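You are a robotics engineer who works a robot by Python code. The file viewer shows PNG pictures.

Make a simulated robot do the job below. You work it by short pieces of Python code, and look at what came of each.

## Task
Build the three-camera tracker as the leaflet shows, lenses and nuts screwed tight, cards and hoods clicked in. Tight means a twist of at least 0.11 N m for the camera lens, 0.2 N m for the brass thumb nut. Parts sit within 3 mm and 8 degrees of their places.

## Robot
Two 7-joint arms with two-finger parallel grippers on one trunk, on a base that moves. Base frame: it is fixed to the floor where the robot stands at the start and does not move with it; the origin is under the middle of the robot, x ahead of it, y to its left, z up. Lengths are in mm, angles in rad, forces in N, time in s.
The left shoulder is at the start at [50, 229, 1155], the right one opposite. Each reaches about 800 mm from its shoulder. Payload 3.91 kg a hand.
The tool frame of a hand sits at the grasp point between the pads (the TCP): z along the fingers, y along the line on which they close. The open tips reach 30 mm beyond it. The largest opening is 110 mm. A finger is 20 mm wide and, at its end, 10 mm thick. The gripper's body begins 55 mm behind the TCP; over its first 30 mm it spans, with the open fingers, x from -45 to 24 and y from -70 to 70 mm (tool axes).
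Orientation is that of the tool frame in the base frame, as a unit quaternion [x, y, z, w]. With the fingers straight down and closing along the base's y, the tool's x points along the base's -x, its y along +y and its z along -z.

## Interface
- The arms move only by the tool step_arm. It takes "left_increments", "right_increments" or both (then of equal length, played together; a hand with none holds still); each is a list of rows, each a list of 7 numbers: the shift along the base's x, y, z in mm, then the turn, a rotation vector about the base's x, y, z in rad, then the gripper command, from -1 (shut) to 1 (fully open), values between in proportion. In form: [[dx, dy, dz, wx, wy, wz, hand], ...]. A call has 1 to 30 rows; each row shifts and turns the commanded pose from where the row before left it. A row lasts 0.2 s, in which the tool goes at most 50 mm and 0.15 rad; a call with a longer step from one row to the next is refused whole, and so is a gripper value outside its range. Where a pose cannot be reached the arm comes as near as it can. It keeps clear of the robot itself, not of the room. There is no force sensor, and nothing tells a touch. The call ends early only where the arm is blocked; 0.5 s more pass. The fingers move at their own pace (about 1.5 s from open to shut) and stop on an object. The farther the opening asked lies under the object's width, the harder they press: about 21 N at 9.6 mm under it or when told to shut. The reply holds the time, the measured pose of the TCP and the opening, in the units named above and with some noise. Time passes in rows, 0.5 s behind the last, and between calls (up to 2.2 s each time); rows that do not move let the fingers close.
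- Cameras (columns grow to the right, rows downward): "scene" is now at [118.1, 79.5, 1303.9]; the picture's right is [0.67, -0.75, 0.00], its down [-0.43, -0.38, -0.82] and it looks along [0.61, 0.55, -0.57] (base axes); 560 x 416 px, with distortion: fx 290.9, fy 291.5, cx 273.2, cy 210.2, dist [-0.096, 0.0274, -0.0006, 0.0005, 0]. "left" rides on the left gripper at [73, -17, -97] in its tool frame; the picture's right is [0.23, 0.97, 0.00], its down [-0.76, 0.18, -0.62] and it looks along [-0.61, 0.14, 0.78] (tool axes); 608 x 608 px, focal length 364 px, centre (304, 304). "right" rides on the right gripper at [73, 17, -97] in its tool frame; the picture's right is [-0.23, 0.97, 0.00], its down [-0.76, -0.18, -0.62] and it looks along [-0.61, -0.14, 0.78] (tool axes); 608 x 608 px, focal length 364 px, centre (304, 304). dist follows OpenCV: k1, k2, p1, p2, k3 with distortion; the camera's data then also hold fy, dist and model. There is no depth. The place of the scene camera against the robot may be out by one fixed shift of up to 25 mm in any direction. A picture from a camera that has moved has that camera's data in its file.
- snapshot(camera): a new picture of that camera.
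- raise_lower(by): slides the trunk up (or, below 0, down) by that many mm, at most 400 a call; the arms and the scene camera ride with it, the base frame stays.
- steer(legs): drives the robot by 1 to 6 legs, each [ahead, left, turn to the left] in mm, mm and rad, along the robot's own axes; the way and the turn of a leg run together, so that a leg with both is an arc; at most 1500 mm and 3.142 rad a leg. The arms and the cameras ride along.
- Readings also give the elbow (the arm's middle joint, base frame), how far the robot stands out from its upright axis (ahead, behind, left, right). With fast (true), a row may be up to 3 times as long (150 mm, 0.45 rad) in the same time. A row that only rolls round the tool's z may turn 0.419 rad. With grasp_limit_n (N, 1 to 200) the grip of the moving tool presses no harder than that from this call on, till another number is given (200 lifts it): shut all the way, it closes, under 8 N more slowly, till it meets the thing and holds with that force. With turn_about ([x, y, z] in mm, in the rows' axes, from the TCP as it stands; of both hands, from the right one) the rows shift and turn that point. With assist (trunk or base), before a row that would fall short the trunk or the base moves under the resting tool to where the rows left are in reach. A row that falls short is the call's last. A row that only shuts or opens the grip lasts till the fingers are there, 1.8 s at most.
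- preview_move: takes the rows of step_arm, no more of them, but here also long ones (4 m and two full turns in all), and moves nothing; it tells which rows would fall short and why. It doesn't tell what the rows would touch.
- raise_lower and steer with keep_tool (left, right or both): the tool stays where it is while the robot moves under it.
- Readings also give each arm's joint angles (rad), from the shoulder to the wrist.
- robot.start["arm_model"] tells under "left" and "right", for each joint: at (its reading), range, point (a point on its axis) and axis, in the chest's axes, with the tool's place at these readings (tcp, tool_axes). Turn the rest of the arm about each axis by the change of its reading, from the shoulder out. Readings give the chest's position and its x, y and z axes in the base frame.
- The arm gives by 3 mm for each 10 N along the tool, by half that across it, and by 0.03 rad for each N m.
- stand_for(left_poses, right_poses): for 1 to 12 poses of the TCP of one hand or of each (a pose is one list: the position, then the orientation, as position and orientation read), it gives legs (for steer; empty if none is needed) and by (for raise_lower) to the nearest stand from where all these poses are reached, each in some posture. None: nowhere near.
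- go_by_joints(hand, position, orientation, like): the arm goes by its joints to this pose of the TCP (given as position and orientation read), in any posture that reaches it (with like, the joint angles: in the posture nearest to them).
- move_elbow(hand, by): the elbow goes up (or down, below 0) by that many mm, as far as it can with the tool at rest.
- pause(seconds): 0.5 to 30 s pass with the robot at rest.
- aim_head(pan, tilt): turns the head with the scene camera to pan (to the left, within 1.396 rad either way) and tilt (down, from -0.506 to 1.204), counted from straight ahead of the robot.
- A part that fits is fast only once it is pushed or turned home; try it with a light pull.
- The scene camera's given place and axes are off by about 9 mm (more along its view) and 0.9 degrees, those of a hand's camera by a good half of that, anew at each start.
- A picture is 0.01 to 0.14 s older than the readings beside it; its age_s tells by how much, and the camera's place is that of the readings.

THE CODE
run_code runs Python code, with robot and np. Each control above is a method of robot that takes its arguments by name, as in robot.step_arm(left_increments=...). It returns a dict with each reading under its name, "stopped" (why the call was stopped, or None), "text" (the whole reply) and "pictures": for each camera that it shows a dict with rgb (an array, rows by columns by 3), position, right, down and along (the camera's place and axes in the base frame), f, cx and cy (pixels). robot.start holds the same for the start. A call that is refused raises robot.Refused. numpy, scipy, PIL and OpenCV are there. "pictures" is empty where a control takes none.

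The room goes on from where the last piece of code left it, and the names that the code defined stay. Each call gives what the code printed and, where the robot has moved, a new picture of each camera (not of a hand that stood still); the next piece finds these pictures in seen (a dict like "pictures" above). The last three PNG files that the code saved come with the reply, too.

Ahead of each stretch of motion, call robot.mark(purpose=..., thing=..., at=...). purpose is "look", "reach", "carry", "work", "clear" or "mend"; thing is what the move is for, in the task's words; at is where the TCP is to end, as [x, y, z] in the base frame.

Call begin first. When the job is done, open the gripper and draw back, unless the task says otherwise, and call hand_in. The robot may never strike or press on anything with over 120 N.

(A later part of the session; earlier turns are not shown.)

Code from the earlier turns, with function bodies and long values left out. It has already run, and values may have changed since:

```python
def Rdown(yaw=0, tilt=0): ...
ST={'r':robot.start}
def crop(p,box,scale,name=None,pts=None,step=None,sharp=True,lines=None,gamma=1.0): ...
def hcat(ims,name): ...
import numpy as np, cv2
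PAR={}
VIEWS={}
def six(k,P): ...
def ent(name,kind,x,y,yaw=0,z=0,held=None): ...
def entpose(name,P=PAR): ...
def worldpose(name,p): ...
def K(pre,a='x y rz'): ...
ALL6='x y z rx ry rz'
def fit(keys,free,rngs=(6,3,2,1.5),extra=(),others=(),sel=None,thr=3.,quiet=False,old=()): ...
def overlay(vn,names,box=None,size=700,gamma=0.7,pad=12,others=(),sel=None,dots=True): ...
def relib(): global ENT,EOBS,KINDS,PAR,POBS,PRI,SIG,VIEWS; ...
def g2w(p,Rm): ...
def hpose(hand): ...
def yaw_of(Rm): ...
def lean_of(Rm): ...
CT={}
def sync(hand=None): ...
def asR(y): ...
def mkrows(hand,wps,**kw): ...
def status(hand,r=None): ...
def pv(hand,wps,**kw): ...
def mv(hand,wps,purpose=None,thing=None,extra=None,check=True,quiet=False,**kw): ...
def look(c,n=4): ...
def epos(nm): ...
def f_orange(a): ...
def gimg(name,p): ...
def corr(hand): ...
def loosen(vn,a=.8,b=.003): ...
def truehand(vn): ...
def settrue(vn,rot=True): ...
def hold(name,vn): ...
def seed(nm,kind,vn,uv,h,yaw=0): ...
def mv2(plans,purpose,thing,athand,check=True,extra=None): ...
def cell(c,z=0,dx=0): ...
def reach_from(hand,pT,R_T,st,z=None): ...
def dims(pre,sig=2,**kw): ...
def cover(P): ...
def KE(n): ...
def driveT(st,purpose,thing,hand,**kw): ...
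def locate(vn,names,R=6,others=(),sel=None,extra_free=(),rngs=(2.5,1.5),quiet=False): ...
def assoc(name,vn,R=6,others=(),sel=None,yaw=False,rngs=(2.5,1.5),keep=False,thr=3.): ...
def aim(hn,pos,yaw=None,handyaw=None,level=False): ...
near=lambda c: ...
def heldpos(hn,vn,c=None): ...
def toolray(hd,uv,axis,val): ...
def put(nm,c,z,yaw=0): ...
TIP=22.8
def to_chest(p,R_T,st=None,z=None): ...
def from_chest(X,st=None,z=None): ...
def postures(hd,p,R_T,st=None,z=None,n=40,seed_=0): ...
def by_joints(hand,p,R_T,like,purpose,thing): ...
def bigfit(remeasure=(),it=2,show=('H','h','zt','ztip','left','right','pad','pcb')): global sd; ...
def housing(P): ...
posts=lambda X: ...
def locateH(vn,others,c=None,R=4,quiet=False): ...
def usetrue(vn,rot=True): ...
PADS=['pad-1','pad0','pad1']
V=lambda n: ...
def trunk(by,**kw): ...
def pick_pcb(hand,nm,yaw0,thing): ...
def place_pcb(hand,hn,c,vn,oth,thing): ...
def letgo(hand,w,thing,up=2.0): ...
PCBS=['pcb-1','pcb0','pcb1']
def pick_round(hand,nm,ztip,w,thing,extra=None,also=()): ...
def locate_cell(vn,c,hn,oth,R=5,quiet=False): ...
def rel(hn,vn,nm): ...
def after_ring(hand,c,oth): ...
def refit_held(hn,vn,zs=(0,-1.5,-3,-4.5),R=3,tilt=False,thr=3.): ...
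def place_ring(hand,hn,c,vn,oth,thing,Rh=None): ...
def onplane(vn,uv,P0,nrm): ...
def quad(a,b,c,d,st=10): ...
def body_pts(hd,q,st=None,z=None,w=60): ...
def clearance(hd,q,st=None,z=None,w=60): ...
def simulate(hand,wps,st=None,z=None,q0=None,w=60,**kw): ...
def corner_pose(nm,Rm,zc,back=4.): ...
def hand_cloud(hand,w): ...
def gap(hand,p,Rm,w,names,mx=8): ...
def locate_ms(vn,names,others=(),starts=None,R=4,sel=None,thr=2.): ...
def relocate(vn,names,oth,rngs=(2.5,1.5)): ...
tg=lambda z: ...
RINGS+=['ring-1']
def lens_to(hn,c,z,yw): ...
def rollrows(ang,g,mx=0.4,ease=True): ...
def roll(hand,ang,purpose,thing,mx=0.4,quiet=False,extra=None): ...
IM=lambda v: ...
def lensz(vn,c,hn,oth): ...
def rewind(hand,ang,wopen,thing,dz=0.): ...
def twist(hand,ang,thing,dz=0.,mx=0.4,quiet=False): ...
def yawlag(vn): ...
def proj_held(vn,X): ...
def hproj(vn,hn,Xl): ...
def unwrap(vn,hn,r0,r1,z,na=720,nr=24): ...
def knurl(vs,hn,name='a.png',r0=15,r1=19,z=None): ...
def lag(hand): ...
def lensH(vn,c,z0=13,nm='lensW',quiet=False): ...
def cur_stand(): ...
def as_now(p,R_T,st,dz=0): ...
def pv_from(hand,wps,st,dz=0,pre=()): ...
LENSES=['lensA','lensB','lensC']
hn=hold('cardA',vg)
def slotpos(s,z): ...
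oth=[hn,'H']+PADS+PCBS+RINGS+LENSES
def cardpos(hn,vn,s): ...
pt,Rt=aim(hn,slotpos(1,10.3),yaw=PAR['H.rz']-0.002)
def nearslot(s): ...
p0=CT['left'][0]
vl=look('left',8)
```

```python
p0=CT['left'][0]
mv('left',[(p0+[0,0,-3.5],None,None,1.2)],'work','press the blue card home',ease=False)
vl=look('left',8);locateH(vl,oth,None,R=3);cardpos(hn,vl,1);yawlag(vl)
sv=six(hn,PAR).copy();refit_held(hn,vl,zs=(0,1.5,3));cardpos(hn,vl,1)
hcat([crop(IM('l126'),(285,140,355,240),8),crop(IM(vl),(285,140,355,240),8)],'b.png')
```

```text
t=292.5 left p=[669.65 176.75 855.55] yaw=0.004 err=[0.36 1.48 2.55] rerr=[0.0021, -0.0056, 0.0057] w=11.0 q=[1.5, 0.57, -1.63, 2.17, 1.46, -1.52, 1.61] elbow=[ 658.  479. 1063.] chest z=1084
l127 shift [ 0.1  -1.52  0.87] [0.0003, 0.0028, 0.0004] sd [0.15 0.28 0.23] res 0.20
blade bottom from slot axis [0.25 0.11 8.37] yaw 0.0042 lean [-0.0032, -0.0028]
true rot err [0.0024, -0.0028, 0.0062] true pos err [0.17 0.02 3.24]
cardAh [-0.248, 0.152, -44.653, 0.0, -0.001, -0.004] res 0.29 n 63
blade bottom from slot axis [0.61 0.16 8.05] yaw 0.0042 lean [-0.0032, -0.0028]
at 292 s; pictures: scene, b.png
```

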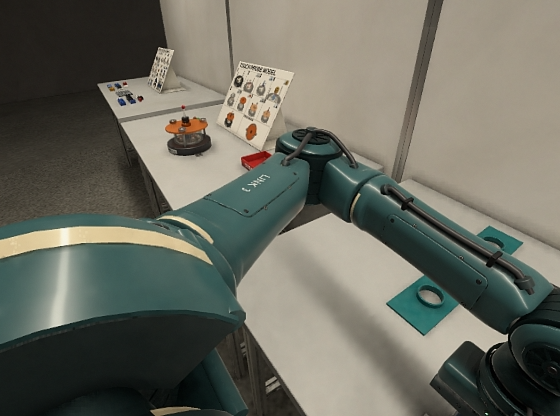

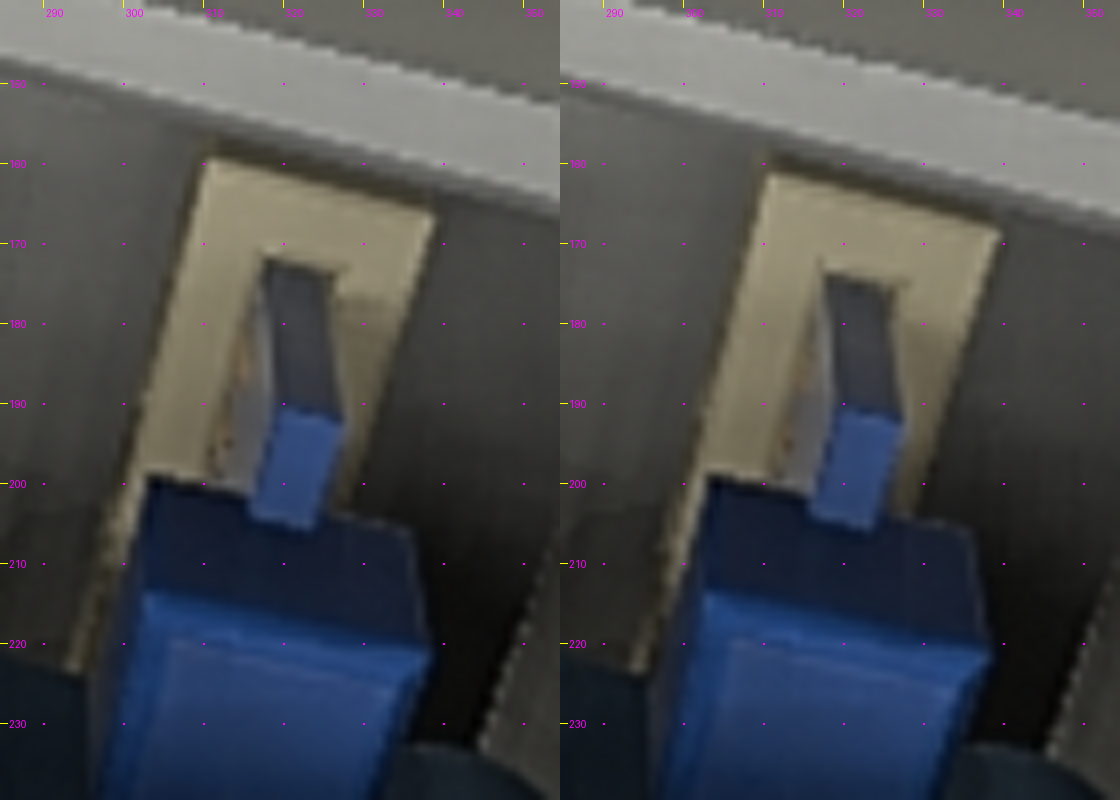

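```python
for k,v_ in zip(K(hn,ALL6),sv): PAR[k]=v_
p0=CT['left'][0];vA=vl
mv('left',[(p0+[0,0,-5.5],None,None,1.4)],'work','press the blue card home',ease=False)
vl=look('left',8);locateH(vl,oth,None,R=3);cardpos(hn,vl,1);yawlag(vl)
hcat([crop(IM(vA),(285,140,355,240),8),crop(IM(vl),(285,140,355,240),8)],'b.png')
```

```text
t=293.4 left p=[669.32 175.18 852.56] yaw=0.002 err=[ 0.03 -0.09  5.06] rerr=[0.0003, -0.0048, 0.0045] w=11.0 q=[1.5, 0.56, -1.64, 2.17, 1.45, -1.52, 1.61] elbow=[ 657.  478. 1062.] chest z=1084
l128 shift [ 0.48 -0.35  0.08] [0.003, 0.0033, 0.0017] sd [0.14 0.27 0.23] res 0.20
blade bottom from slot axis [0.19 0.1  4.61] yaw 0.0042 lean [-0.002, -0.0037]
true rot err [0.0034, -0.0015, 0.0062] true pos err [ 0.16 -0.02  4.97]
at 293 s; pictures: scene, left, b.png
```

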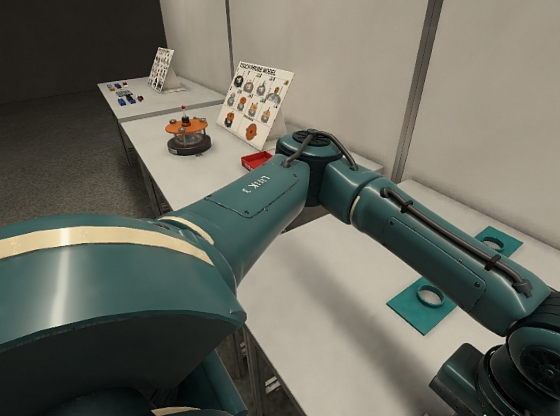

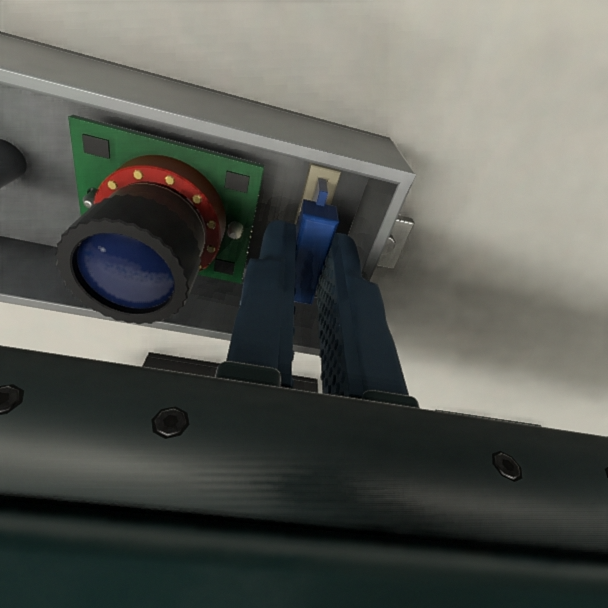

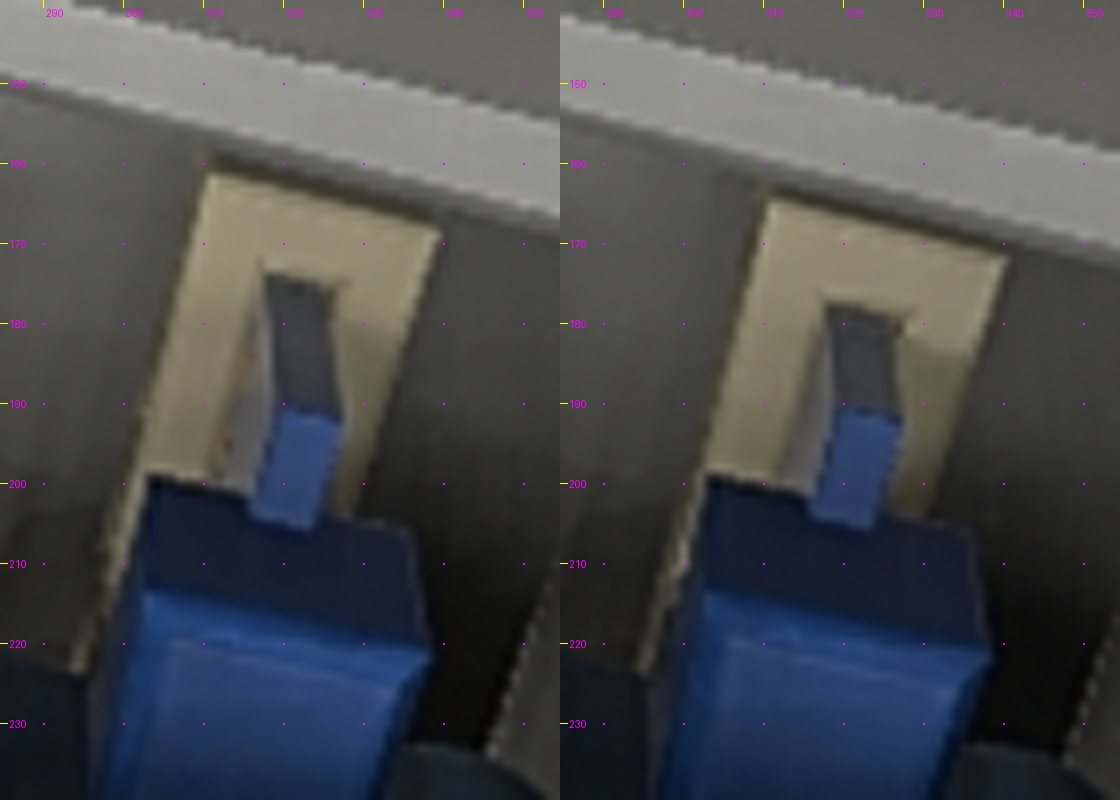

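```python
p0=CT['left'][0];vA=vl
mv('left',[(p0+[0,0,-2.2],None,None,1.2)],'work','press the blue card home',ease=False)
vl=look('left',8);locateH(vl,oth,None,R=3);cardpos(hn,vl,1);yawlag(vl)
hcat([crop(IM(vA),(285,140,355,240),8),crop(IM(vl),(285,140,355,240),8)],'b.png')
```

```text
t=293.9 left p=[669.37 175.15 852.43] yaw=0.002 err=[ 0.08 -0.13  7.13] rerr=[0.0005, -0.0043, 0.0044] w=11.0 q=[1.5, 0.56, -1.64, 2.17, 1.45, -1.52, 1.61] elbow=[ 658.  476. 1063.] chest z=1084
l129 shift [ 0.46 -0.33  0.06] [0.0031, 0.0034, 0.0018] sd [0.14 0.27 0.22] res 0.18
blade bottom from slot axis [0.19 0.1  4.45] yaw 0.0042 lean [-0.0015, -0.0039]
true rot err [0.0035, -0.001, 0.0062] true pos err [ 0.18 -0.03  7.02]
at 294 s; pictures: scene, b.png
```

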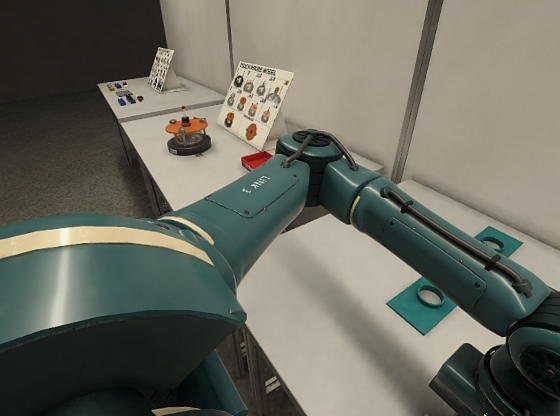

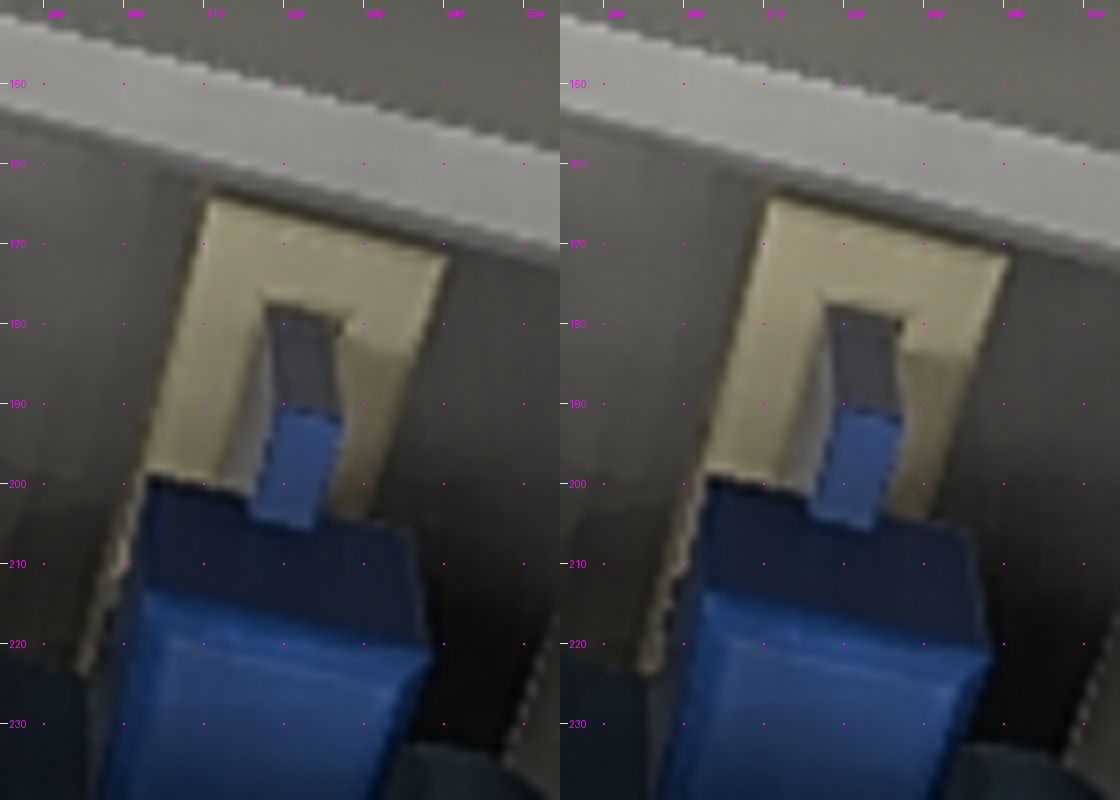

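```python
p0=CT['left'][0];vA=vl
mv('left',[(p0+[0,0,9.0],None,None,2.5)],'work','light pull on the blue card',ease=False)
vl=look('left',8);locateH(vl,oth,None,R=3);cardpos(hn,vl,1);yawlag(vl)
```

```text
t=294.9 left p=[669.48 175.28 852.57] yaw=0.002 err=[ 0.2   0.01 -1.72] rerr=[-0.0001, -0.0024, 0.0045] w=11.0 q=[1.5, 0.57, -1.64, 2.17, 1.46, -1.52, 1.61] elbow=[ 658.  476. 1063.] chest z=1083
l130 shift [ 0.41 -0.41  0.05] [0.0029, 0.0033, 0.0017] sd [0.14 0.27 0.23] res 0.18
blade bottom from slot axis [0.19 0.11 4.59] yaw 0.0042 lean [0.0004, -0.0032]
true rot err [0.0028, 0.0009, 0.0062] true pos err [ 0.25  0.01 -1.85]
at 295 s; pictures: scene
```

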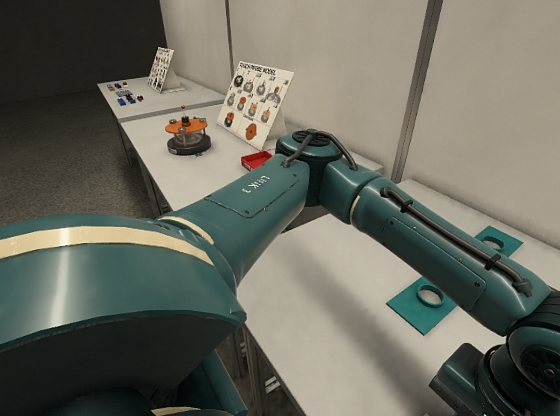

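```python
q=slotpos(1,0);ent('cardA','card',q[0],q[1],PAR['H.rz'],0.5)
mv('left',[(None,None,15)],'clear','blue card',quiet=True,ease=False)
print(ST['r']['left_gripper_width'])
sync('right')
p0=CT['left'][0];pc=epos('cover');pB=epos('cardB');print(pc,PAR['cover.rz'])
WL=[(p0+[0,-0.3,8],None,None,8),(p0+[0,-0.3,30],None,None,22),(p0+[35,20,55],Rdown(0.15),None,40),((pc[0]-30,pc[1]-15,900),Rdown(1.35),64,40),((pc[0],pc[1],PAR['zt']+TIP+45),Rdown(1.577),None,25)]
WR=[((690,-60,925),None,30,32),((pB[0]-22,pB[1]-35,905),None,None,32),((pB[0],pB[1],PAR['zt']+TIP+46),Rdown(-0.004),None,20)]
simulate('right',WR);simulate('left',WL);print(len(mkrows('left',WL)[0]),len(mkrows('right',WR)[0]))
mv2({'left':(WL,{}),'right':(WR,{})},'reach','blue card (right), and the teal cover with the other hand','right')
vr=look('right',6);locate(vr,['cst','cardB'],R=5,others=['cardB','cst'])
overlay(vr,['cardB','cst'],size=900).save('a.png')
```

```text
15.0
[980.41 333.   807.53] 1.5758791960954681
sim end q [ 1.8   0.09 -1.92  1.43  1.85 -1.28  1.26] e 0.000 worst (161, 'finger', array([704., -34., 922.])) end: fore 211 wall 375 low body 121
sim end q [ 1.54  0.31 -1.57  0.61  1.56 -1.54  1.88] e 0.000 worst (317, 'finger', array([669., 175., 858.])) end: camera 394 wall 193 low body 120
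16 19
t=299.9 left p=[981.99 333.13 876.99] yaw=1.580 err=[1.57 0.13 1.67] rerr=[-0.0001, -0.0002, 0.0026] w=64.2 q=[1.53, 0.32, -1.54, 0.62, 1.54, -1.55, 1.88] elbow=[ 690.  403. 1072.] chest z=1083
t=299.9 right p=[798.09 128.2  877.39] yaw=-0.000 err=[-0.36 -1.14  1.07] rerr=[0.0017, -0.0003, 0.0038] w=30.1 q=[1.78, 0.1, -1.89, 1.44, 1.82, -1.31, 1.28] elbow=[ 694. -145. 1140.] chest z=1083
r131 shift [-1.51  0.19 -0.34] [-0.002, -0.0003, -0.0016] sd [0.28 0.26 0.18]

cst/r131:257,0.14 cardB/r131:103,0.32
at 300 s; pictures: scene, right, left, a.png
```

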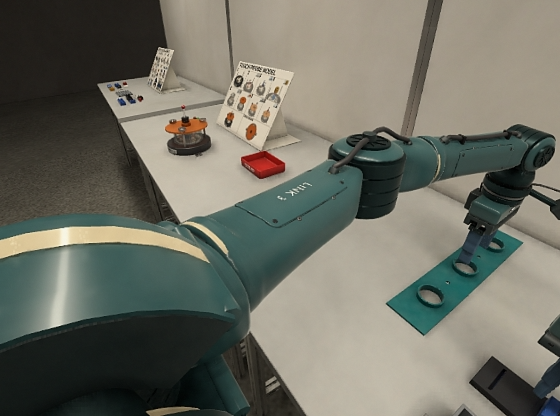

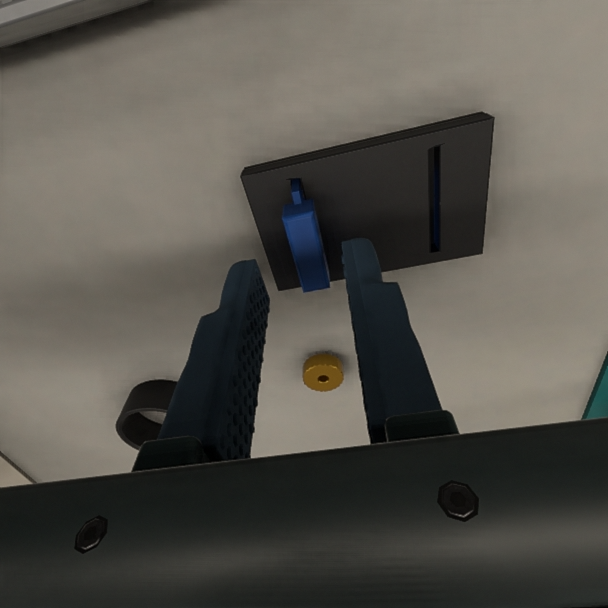

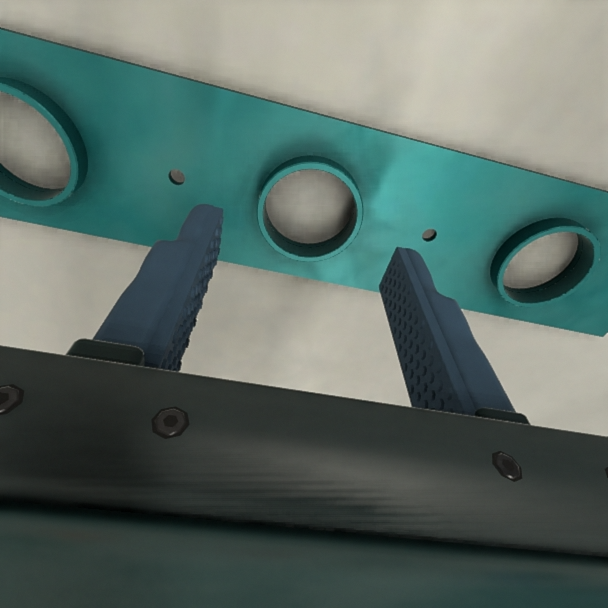

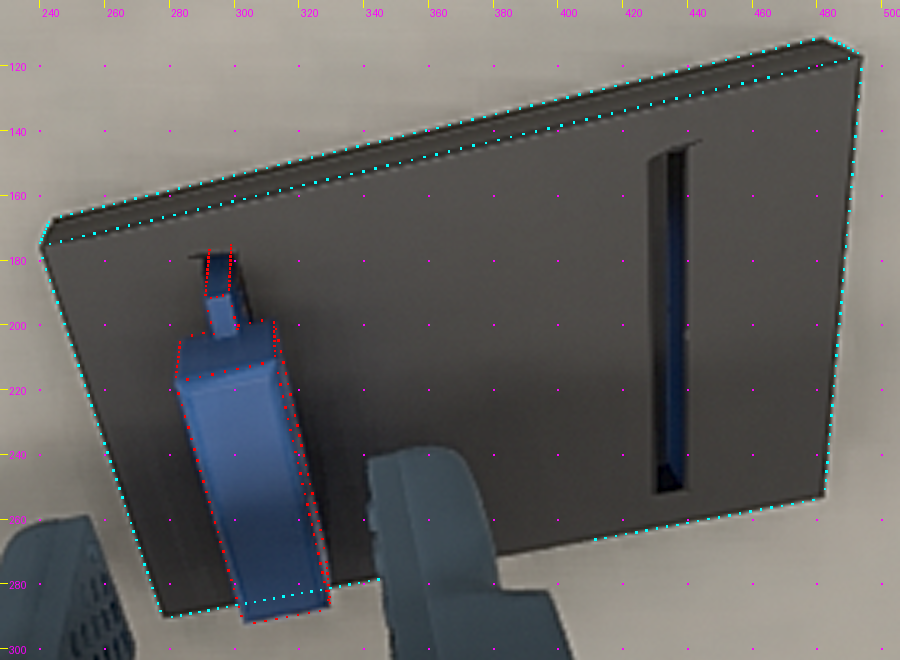

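```python
usetrue(vr,False);pB=epos('cardB');print(CT['right'][0]-pB)
mv('right',[((pB[0],pB[1],PAR['zt']+TIP+21.3),Rdown(-0.005),None,10)],'reach','blue card (right)')
vh=look('right',6);locate(vh,['cst','cardB'],R=2.5,others=['cardB','cst']);p,Rm=truehand(vh);print('true hand from card',p-pB,np.round((Rm*Rdown(PAR['cardB.rz']).inv()).as_rotvec(),4).tolist())
usetrue(vh,False)
if np.hypot(*(p-pB)[:2])<3:
    mv('right',[((pB[0],pB[1],CT['right'][0][2]),None,22,3),(None,None,0)],'work','grip the blue card',ease=False)
    vg=look('right',6);locate(vg,['cst'],R=2,others=['cardB','cst']);fit([('cardB',vg)],K('cardB','x y rz'),rngs=(2,1.5),others=['cst'],quiet=True);print(epos('cardB')-pB)
    hn=hold('cardB',vg);usetrue(vg,False)
    overlay(vg,[hn,'cst'],size=1000).save('a.png')
```

```text
[-1.87 -1.24 69.59]
t=301.2 right p=[799.94 129.68 850.73] yaw=0.000 err=[ 1.49  0.35 -0.9 ] rerr=[0.0018, -0.0022, 0.0053] w=30.1 q=[1.74, 0.09, -1.92, 1.42, 1.79, -1.26, 1.27] elbow=[ 695. -139. 1126.] chest z=1084
r132 shift [-0.93 -0.21  0.9 ] [-0.0016, -0.0004, -0.0024] sd [0.23 0.22 0.16]

cst/r132:236,0.17 cardB/r132:118,0.33
true hand from card [ 0.55 -0.18 44.16] [0.0002, -0.0026, 0.0015]
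t=302.2 right p=[797.92 130.47 851.55] yaw=-0.009 err=[-0.53  1.14 -0.13] rerr=[0.0016, -0.001, -0.0037] w=10.9 q=[1.74, 0.08, -1.93, 1.42, 1.79, -1.26, 1.29] elbow=[ 695. -139. 1126.] chest z=1084
r133 shift [-0.13 -0.56 -0.34] [-0.001, -0.0022, -0.0017] sd [0.26 0.38 0.18]

cst/r133:235,0.22
[-0.34  0.24  0.  ]
cardBh [0.0, -0.153, -43.857, -0.001, 0.003, -0.002]
at 302 s; pictures: scene, right, a.png
```

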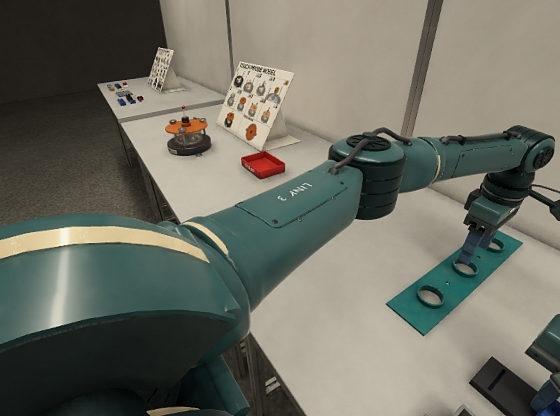

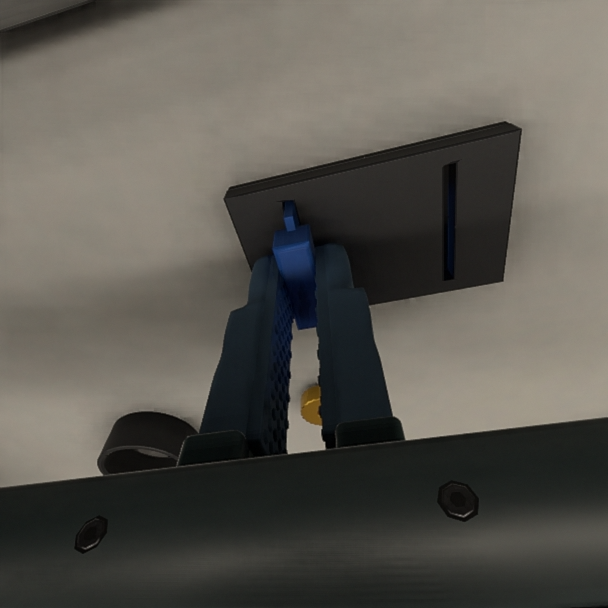

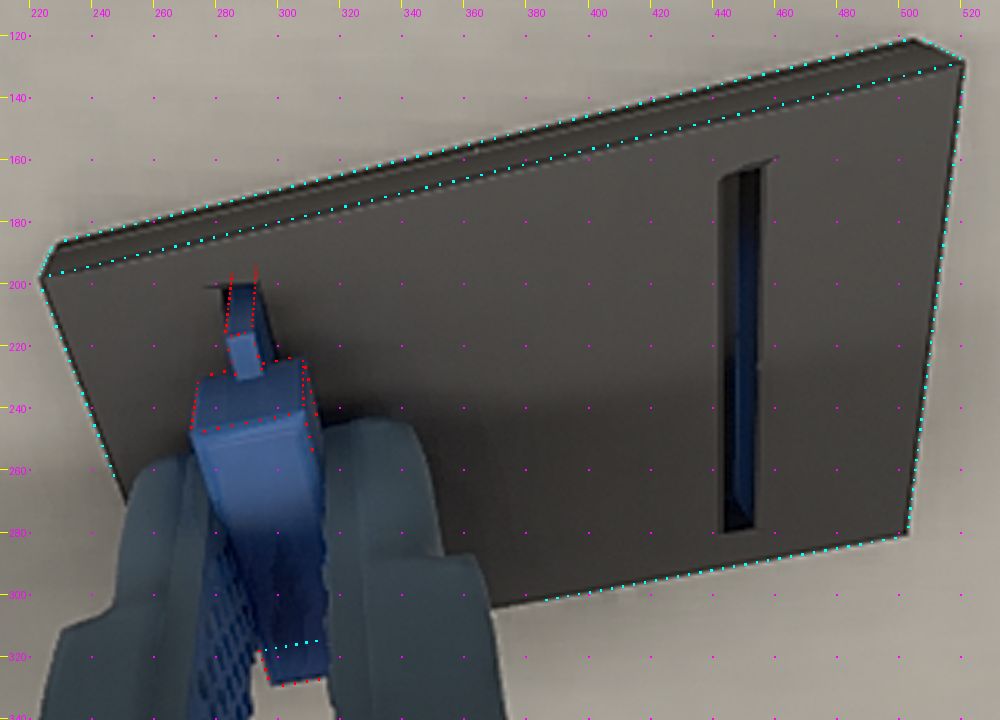

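```python
oth=[hn,'H','cardA']+PADS+PCBS+RINGS+LENSES
PAR[hn+'.rx']=PAR[hn+'.ry']=0
p0=CT['right'][0]
pt,Rt=aim(hn,slotpos(-1,24)+[0,0.8,0],yaw=PAR['H.rz'])
W=[(p0+[0,0,4],None,None,3),(p0+[0,0,16],None,None,7),(p0+[-8,-30,50],None,None,30),((730,-70,920),Rt,None,45),(pt+[8,6,38],Rt,None,40),(pt+[0,0,14],Rt,None,18),(pt,Rt,None,12)]
simulate('right',W,w=12)
mv('right',W,'carry','blue card to the right slot')
vr=look('right',6);locateH(vr,oth,None,R=5);cardpos(hn,vr,-1)
overlay(vr,['H',hn],box=(150,80,480,380),size=1100,others=oth).save('a.png')
```

```text
sim end q [ 1.99  1.24 -2.11  2.31  1.58 -1.38  1.03] e 0.000 worst (135, 'finger', array([730., -70., 920.])) end: finger 148 wall 506 low body 120
t=306.2 right p=[ 667.3  -178.27  874.61] yaw=-0.000 err=[ 0.04  0.73 -0.77] rerr=[-0.0018, 0.0016, 0.0019] w=10.8 q=[1.97, 1.25, -2.09, 2.31, 1.57, -1.39, 1.03] elbow=[ 499. -420. 1122.] chest z=1085
r134 shift [-1.82 -0.23  1.52] [0.0002, -0.0028, 0.0004] sd [0.19 0.33 0.28] res 0.15
blade bottom from slot axis [-1.48  1.28 28.95] yaw 0.0023 lean [-0.0011, 0.0016]
at 306 s; pictures: scene, right, a.png
```

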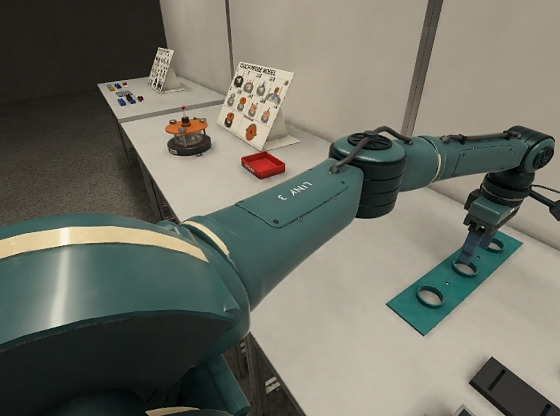

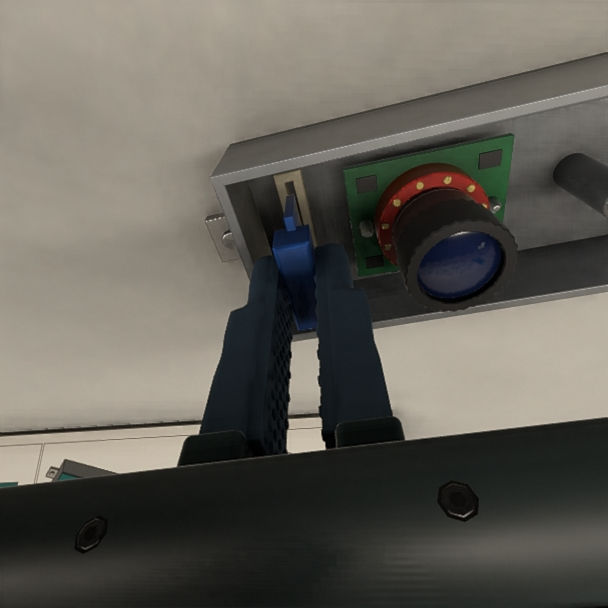

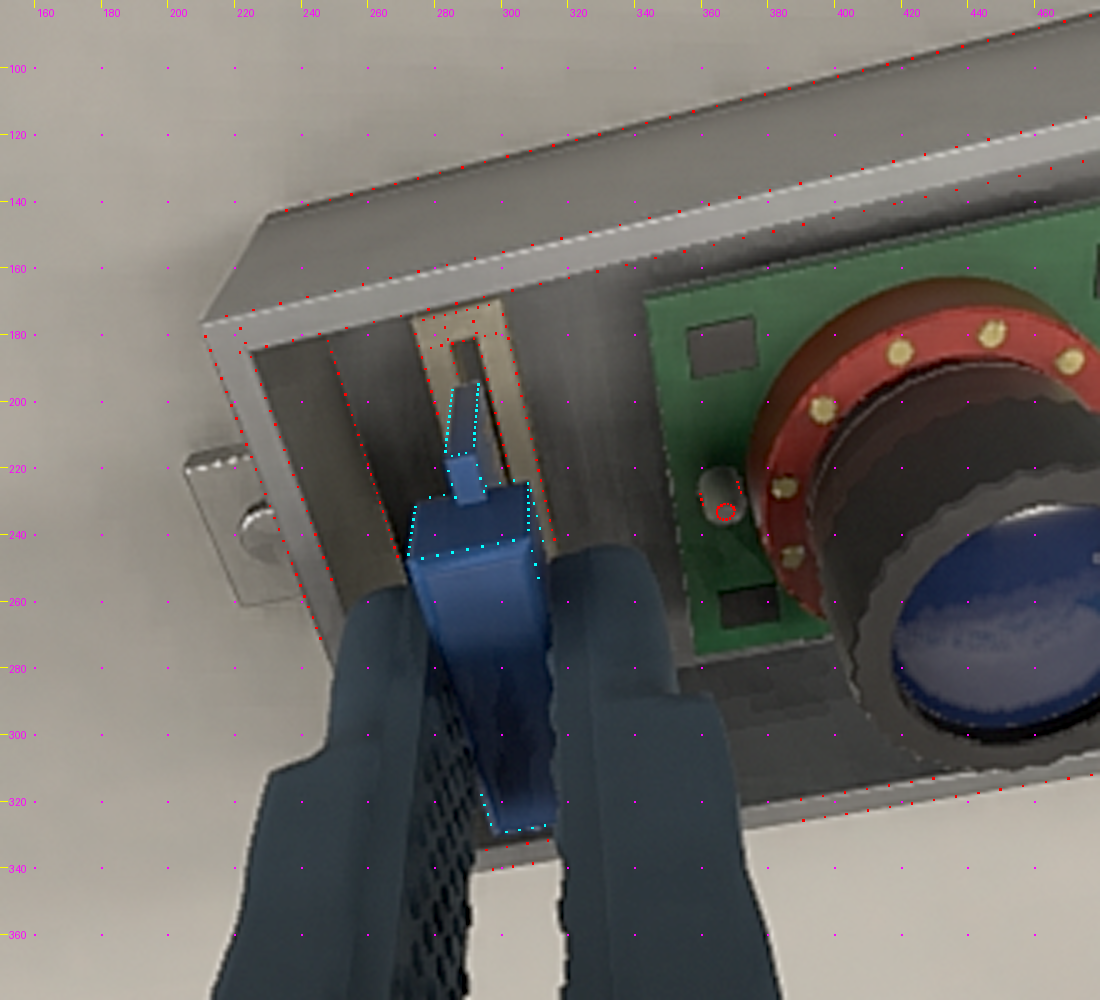

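```python
usetrue(vr,False)
pt,Rt=aim(hn,slotpos(-1,10.3),yaw=PAR['H.rz'])
mv('right',[(pt,Rt,None,6)],'carry','blue card to the right slot')
vr=look('right',8);locateH(vr,oth,None,R=3);q=cardpos(hn,vr,-1)
overlay(vr,['H',hn],box=(255,165,325,255),size=900,others=oth).save('a.png');crop(IM(vr),(255,165,325,255),10,'b.png',gamma=0.7)
```

```text
t=307.6 right p=[ 668.76 -180.48  859.53] yaw=0.001 err=[ 1.5  -0.68 -2.15] rerr=[-0.0018, -0.0013, 0.0029] w=10.8 q=[1.93, 1.24, -2.1, 2.3, 1.53, -1.36, 1.03] elbow=[ 499. -419. 1113.] chest z=1085
r135 shift [-2.07  0.5   1.39] [0.0007, -0.0006, -0.0008] sd [0.15 0.3  0.28] res 0.26
blade bottom from slot axis [-0.44 -0.23 13.57] yaw 0.0021 lean [-0.002, 0.0011]
at 308 s; pictures: scene, right, a.png, b.png
```

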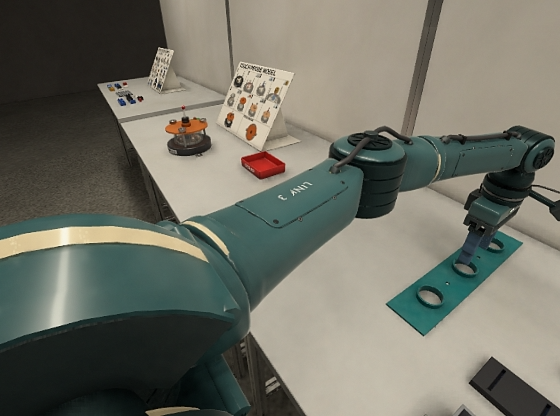

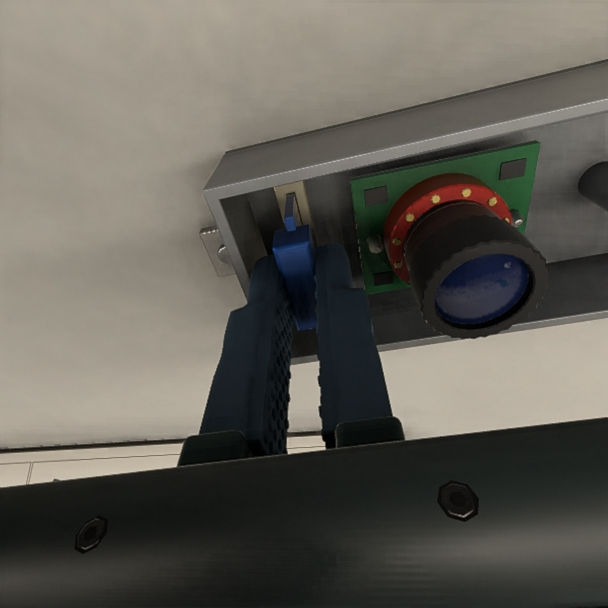

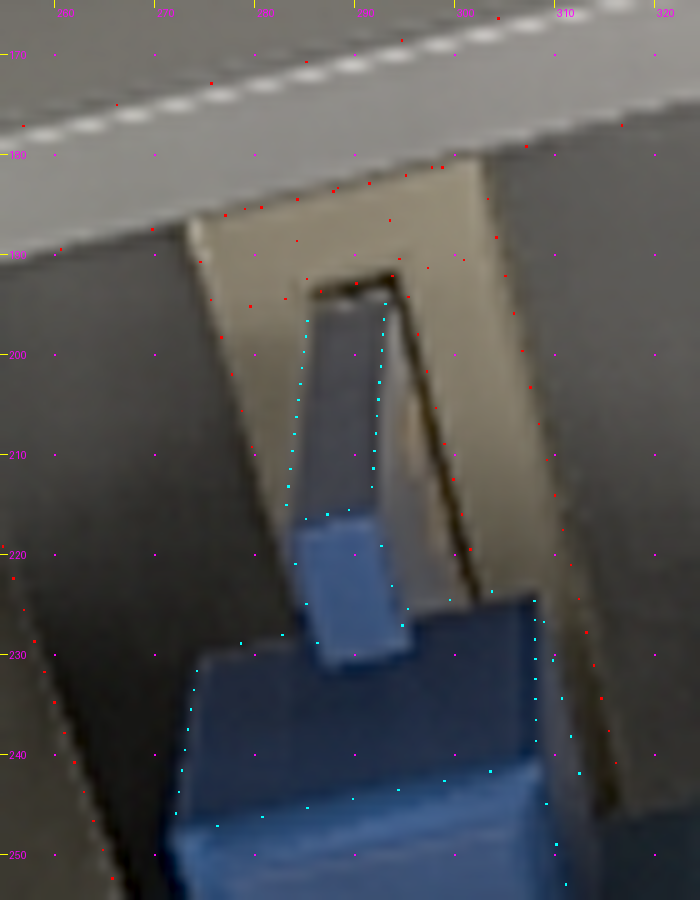

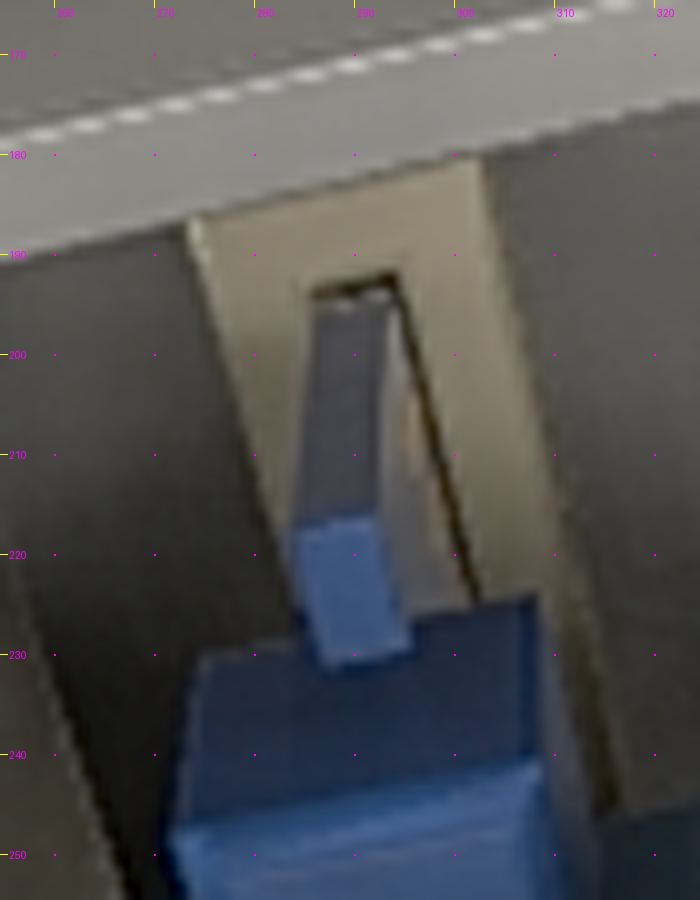

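```python
usetrue(vr,False);p0=CT['right'][0]
mv('right',[(p0+[0.22,0.14,-0.4],None,None,1.2),(p0+[0.22,0.14,-6],None,None,1.3)],'carry','blue card into the right slot',ease=False)
vr=look('right',8);locateH(vr,oth,None,R=3);q=cardpos(hn,vr,-1);yawlag(vr)
crop(IM(vr),(255,165,325,255),8,'b.png',gamma=0.7)
if q[2]<11.0:
    p0=CT['right'][0];dz=-(p0[2]-(truehand(vr)[0][2]-q[2]+4.5))-6.3
    print('dz',dz)
    mv('right',[(p0+[0,0,dz],None,None,1.6)],'work','press the blue card home',ease=False)
    vr=look('right',8);locateH(vr,oth,None,R=3);q=cardpos(hn,vr,-1);yawlag(vr)
    crop(IM(vr),(255,165,325,255),8,'c.png',gamma=0.7)
```

```text
t=309.1 right p=[ 668.65 -180.06  857.09] yaw=0.000 err=[ 1.69 -0.22  2.13] rerr=[-0.0049, -0.0001, 0.0024] w=10.8 q=[1.92, 1.24, -2.11, 2.3, 1.52, -1.35, 1.03] elbow=[ 502. -422. 1116.] chest z=1085
r136 shift [-1.93  0.34  0.9 ] [0.0018, -0.0005, -0.001] sd [0.14 0.29 0.28] res 0.20
blade bottom from slot axis [-0.49  0.03 10.61] yaw 0.0013 lean [-0.0006, 0.0031]
true rot err [-0.0031, -0.0006, 0.0013] true pos err [-0.21  0.2   3.04]
dz -9.375127463682634
t=310.5 right p=[ 669.96 -179.98  851.72] yaw=0.002 err=[ 3.   -0.14  6.13] rerr=[-0.0032, 0.0005, 0.0038] w=10.8 q=[1.91, 1.24, -2.11, 2.29, 1.51, -1.34, 1.03] elbow=[ 503. -420. 1115.] chest z=1084
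r137 shift [-3.21  0.38  0.64] [0.0005, -0.0004, -0.0014] sd [0.13 0.27 0.28] res 0.21
blade bottom from slot axis [-0.5   0.03  4.99] yaw 0.0024 lean [0.0001, 0.0028]
true rot err [-0.0028, 0.0001, 0.0024] true pos err [-0.19  0.18  6.79]
at 311 s; pictures: scene, right, b.png, c.png
```

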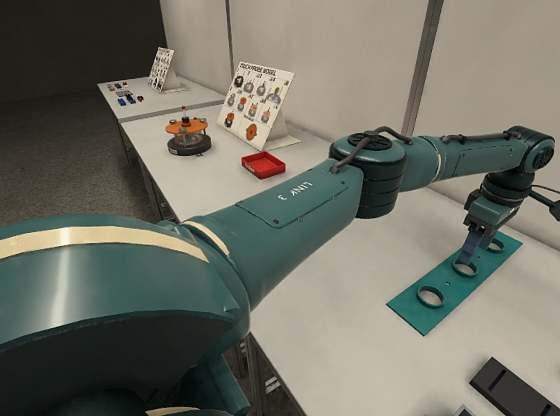

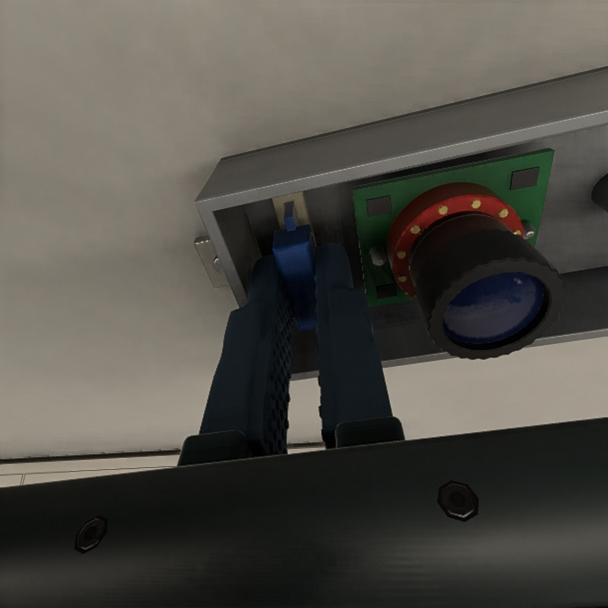

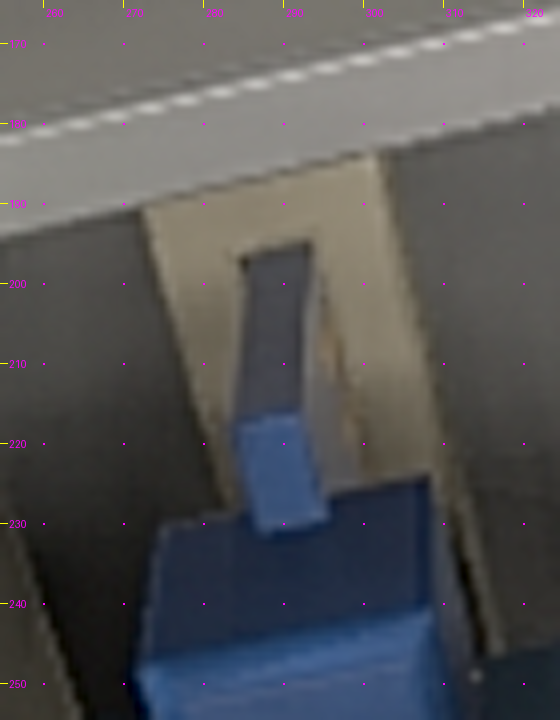

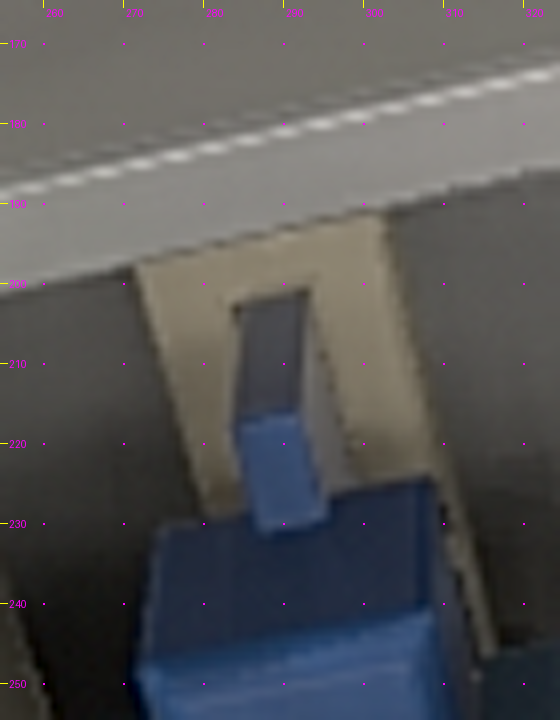

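```python
p0=CT['right'][0]
mv('right',[(p0+[0,0,8.8],None,None,2.5)],'work','light pull on the blue card',ease=False)
vr=look('right',8);locateH(vr,oth,None,R=3);cardpos(hn,vr,-1);yawlag(vr)
vl=look('left',8);locate(vl,['cover'],R=5);usetrue(vl,False);print(CT['left'][0]-epos('cover'));yawlag(vl)
print({k:round(float(PAR[k]),2) for k in PAR if k.startswith(('cover.','cv.','c.'))})
overlay(vl,['cover'],box=(0,0,608,400),size=1200).save('a.png')
```

```text
t=311.5 right p=[ 669.34 -179.48  851.48] yaw=0.002 err=[ 2.38  0.36 -2.9 ] rerr=[-0.004, 0.004, 0.0039] w=10.8 q=[1.91, 1.24, -2.11, 2.29, 1.51, -1.34, 1.03] elbow=[ 503. -418. 1112.] chest z=1084
r138 shift [-2.45 -0.02  0.88] [0.0001, -0.001, -0.0022] sd [0.13 0.28 0.27] res 0.19
blade bottom from slot axis [-0.43 -0.01  5.06] yaw 0.0017 lean [0.0029, 0.004]
true rot err [-0.0039, 0.003, 0.0017] true pos err [-0.01  0.19 -1.94]
l139 shift [-0.1  -2.42  1.45] [-0.002, 0.0007, 0.0001] sd [0.26 0.32 0.19]

cover/l139:839,0.29
[ 2.21 -2.01 69.74]
true rot err [-0.0031, 0.0018, 0.0024] true pos err [0. 0. 0.]
{'cover.x': 980.41, 'cover.y': 333.0, 'cover.z': 0.0, 'cover.rx': 0.0, 'cover.ry': 0.0, 'cover.rz': 1.58}
at 312 s; pictures: scene, a.png
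```

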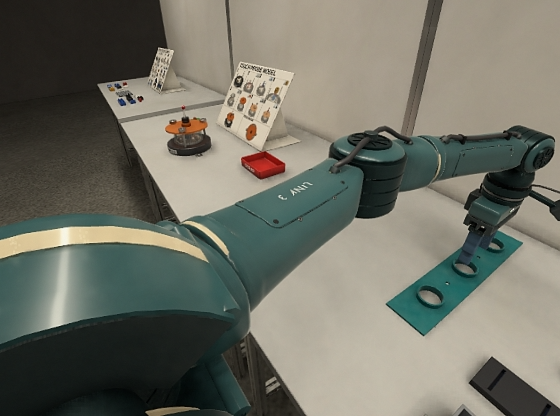

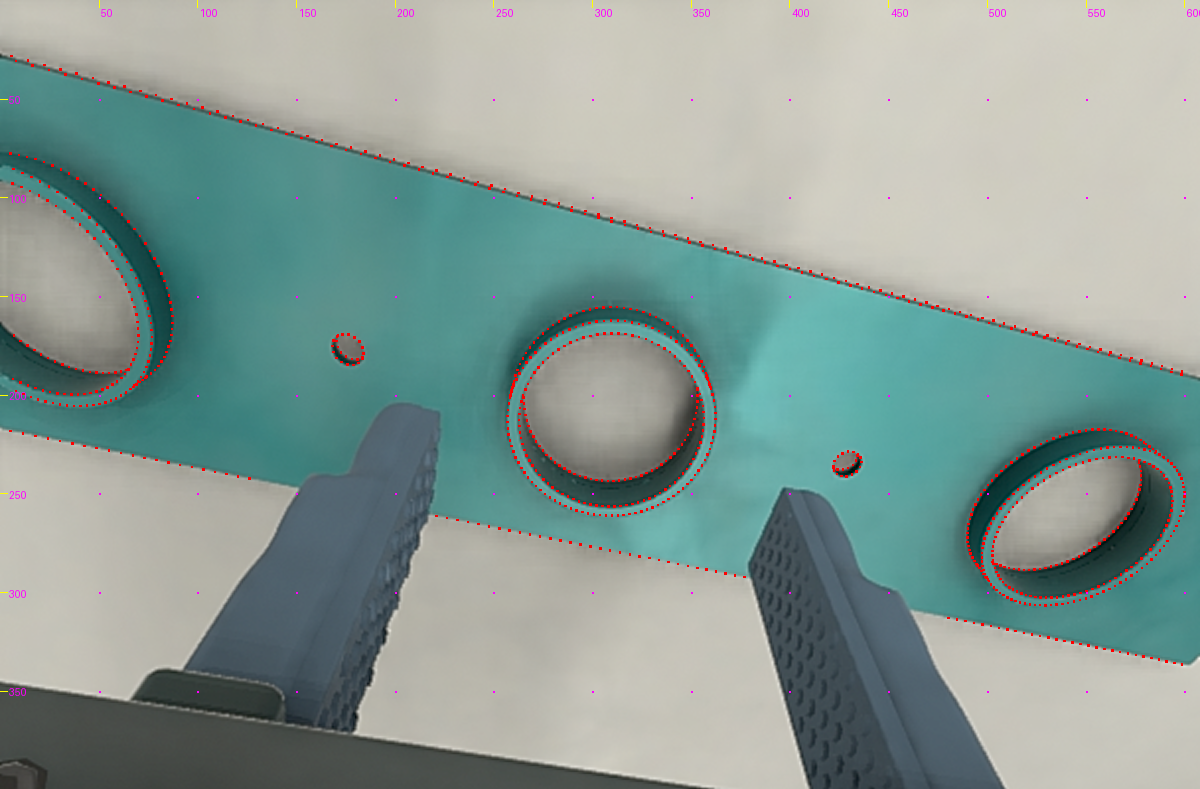

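```python
q=slotpos(-1,0);ent('cardB','card',q[0],q[1],PAR['H.rz'],0.5)
mv('right',[(None,None,15)],'clear','blue card',quiet=True,ease=False)
p0=CT['right'][0];pc=epos('cover')
WR=[(p0+[0,0.3,8],None,None,8),(p0+[0,0.3,32],None,None,24),(p0+[-15,-25,58],Rdown(0.15),None,40),((618,-292,925),Rdown(0.75),40,30)]
WL=[((pc[0],pc[1],PAR['zt']+TIP+14),Rdown(1.576),None,8),((pc[0],pc[1],PAR['zt']+TIP+5.2),None,None,4)]
mv2({'left':(WL,{}),'right':(WR,{})},'reach','teal cover','left')
vh=look('left',8);locate(vh,['cover'],R=3);p,Rm=truehand(vh);print(p-pc-[0,0,TIP]);yawlag(vh)
vr=look('right',6);locateH(vr,PADS+PCBS+RINGS+LENSES+['cardA','cardB'],None,R=5)
overlay(vr,['H','cardB','lensC','lensB'],box=(0,0,608,450),size=1200,others=['H']).save('a.png')
```

```text
t=314.8 left p=[978.75 336.43 834.57] yaw=1.580 err=[-1.66  3.44 -0.95] rerr=[-0.0003, -0.0004, 0.0044] w=64.2 q=[1.47, 0.32, -1.56, 0.62, 1.54, -1.48, 1.88] elbow=[ 684.  406. 1053.] chest z=1082
t=314.8 right p=[ 620.89 -292.15  924.68] yaw=0.750 err=[ 2.89 -0.15 -0.32] rerr=[-0.0008, 0.0014, -0.0004] w=40.0 q=[2.14, 1.74, -1.96, 2.31, 1.63, -1.76, -0.15] elbow=[ 364. -439. 1057.] chest z=1082
l140 shift [ 1.43 -2.37  0.86] [-0.001, 0.0052, 0.0026] sd [0.19 0.22 0.23]

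cover/l140:580,0.40
[-0.93  0.92  5.14]
true rot err [-0.0013, 0.0048, 0.007] true pos err [-0.93  0.92 -0.06]
r141 shift [-1.48 -0.14 -0.08] [0.0015, -0.0002, -0.0007] sd [0.41 0.39 0.52] res 0.17
at 315 s; pictures: scene, right, left, a.png
```

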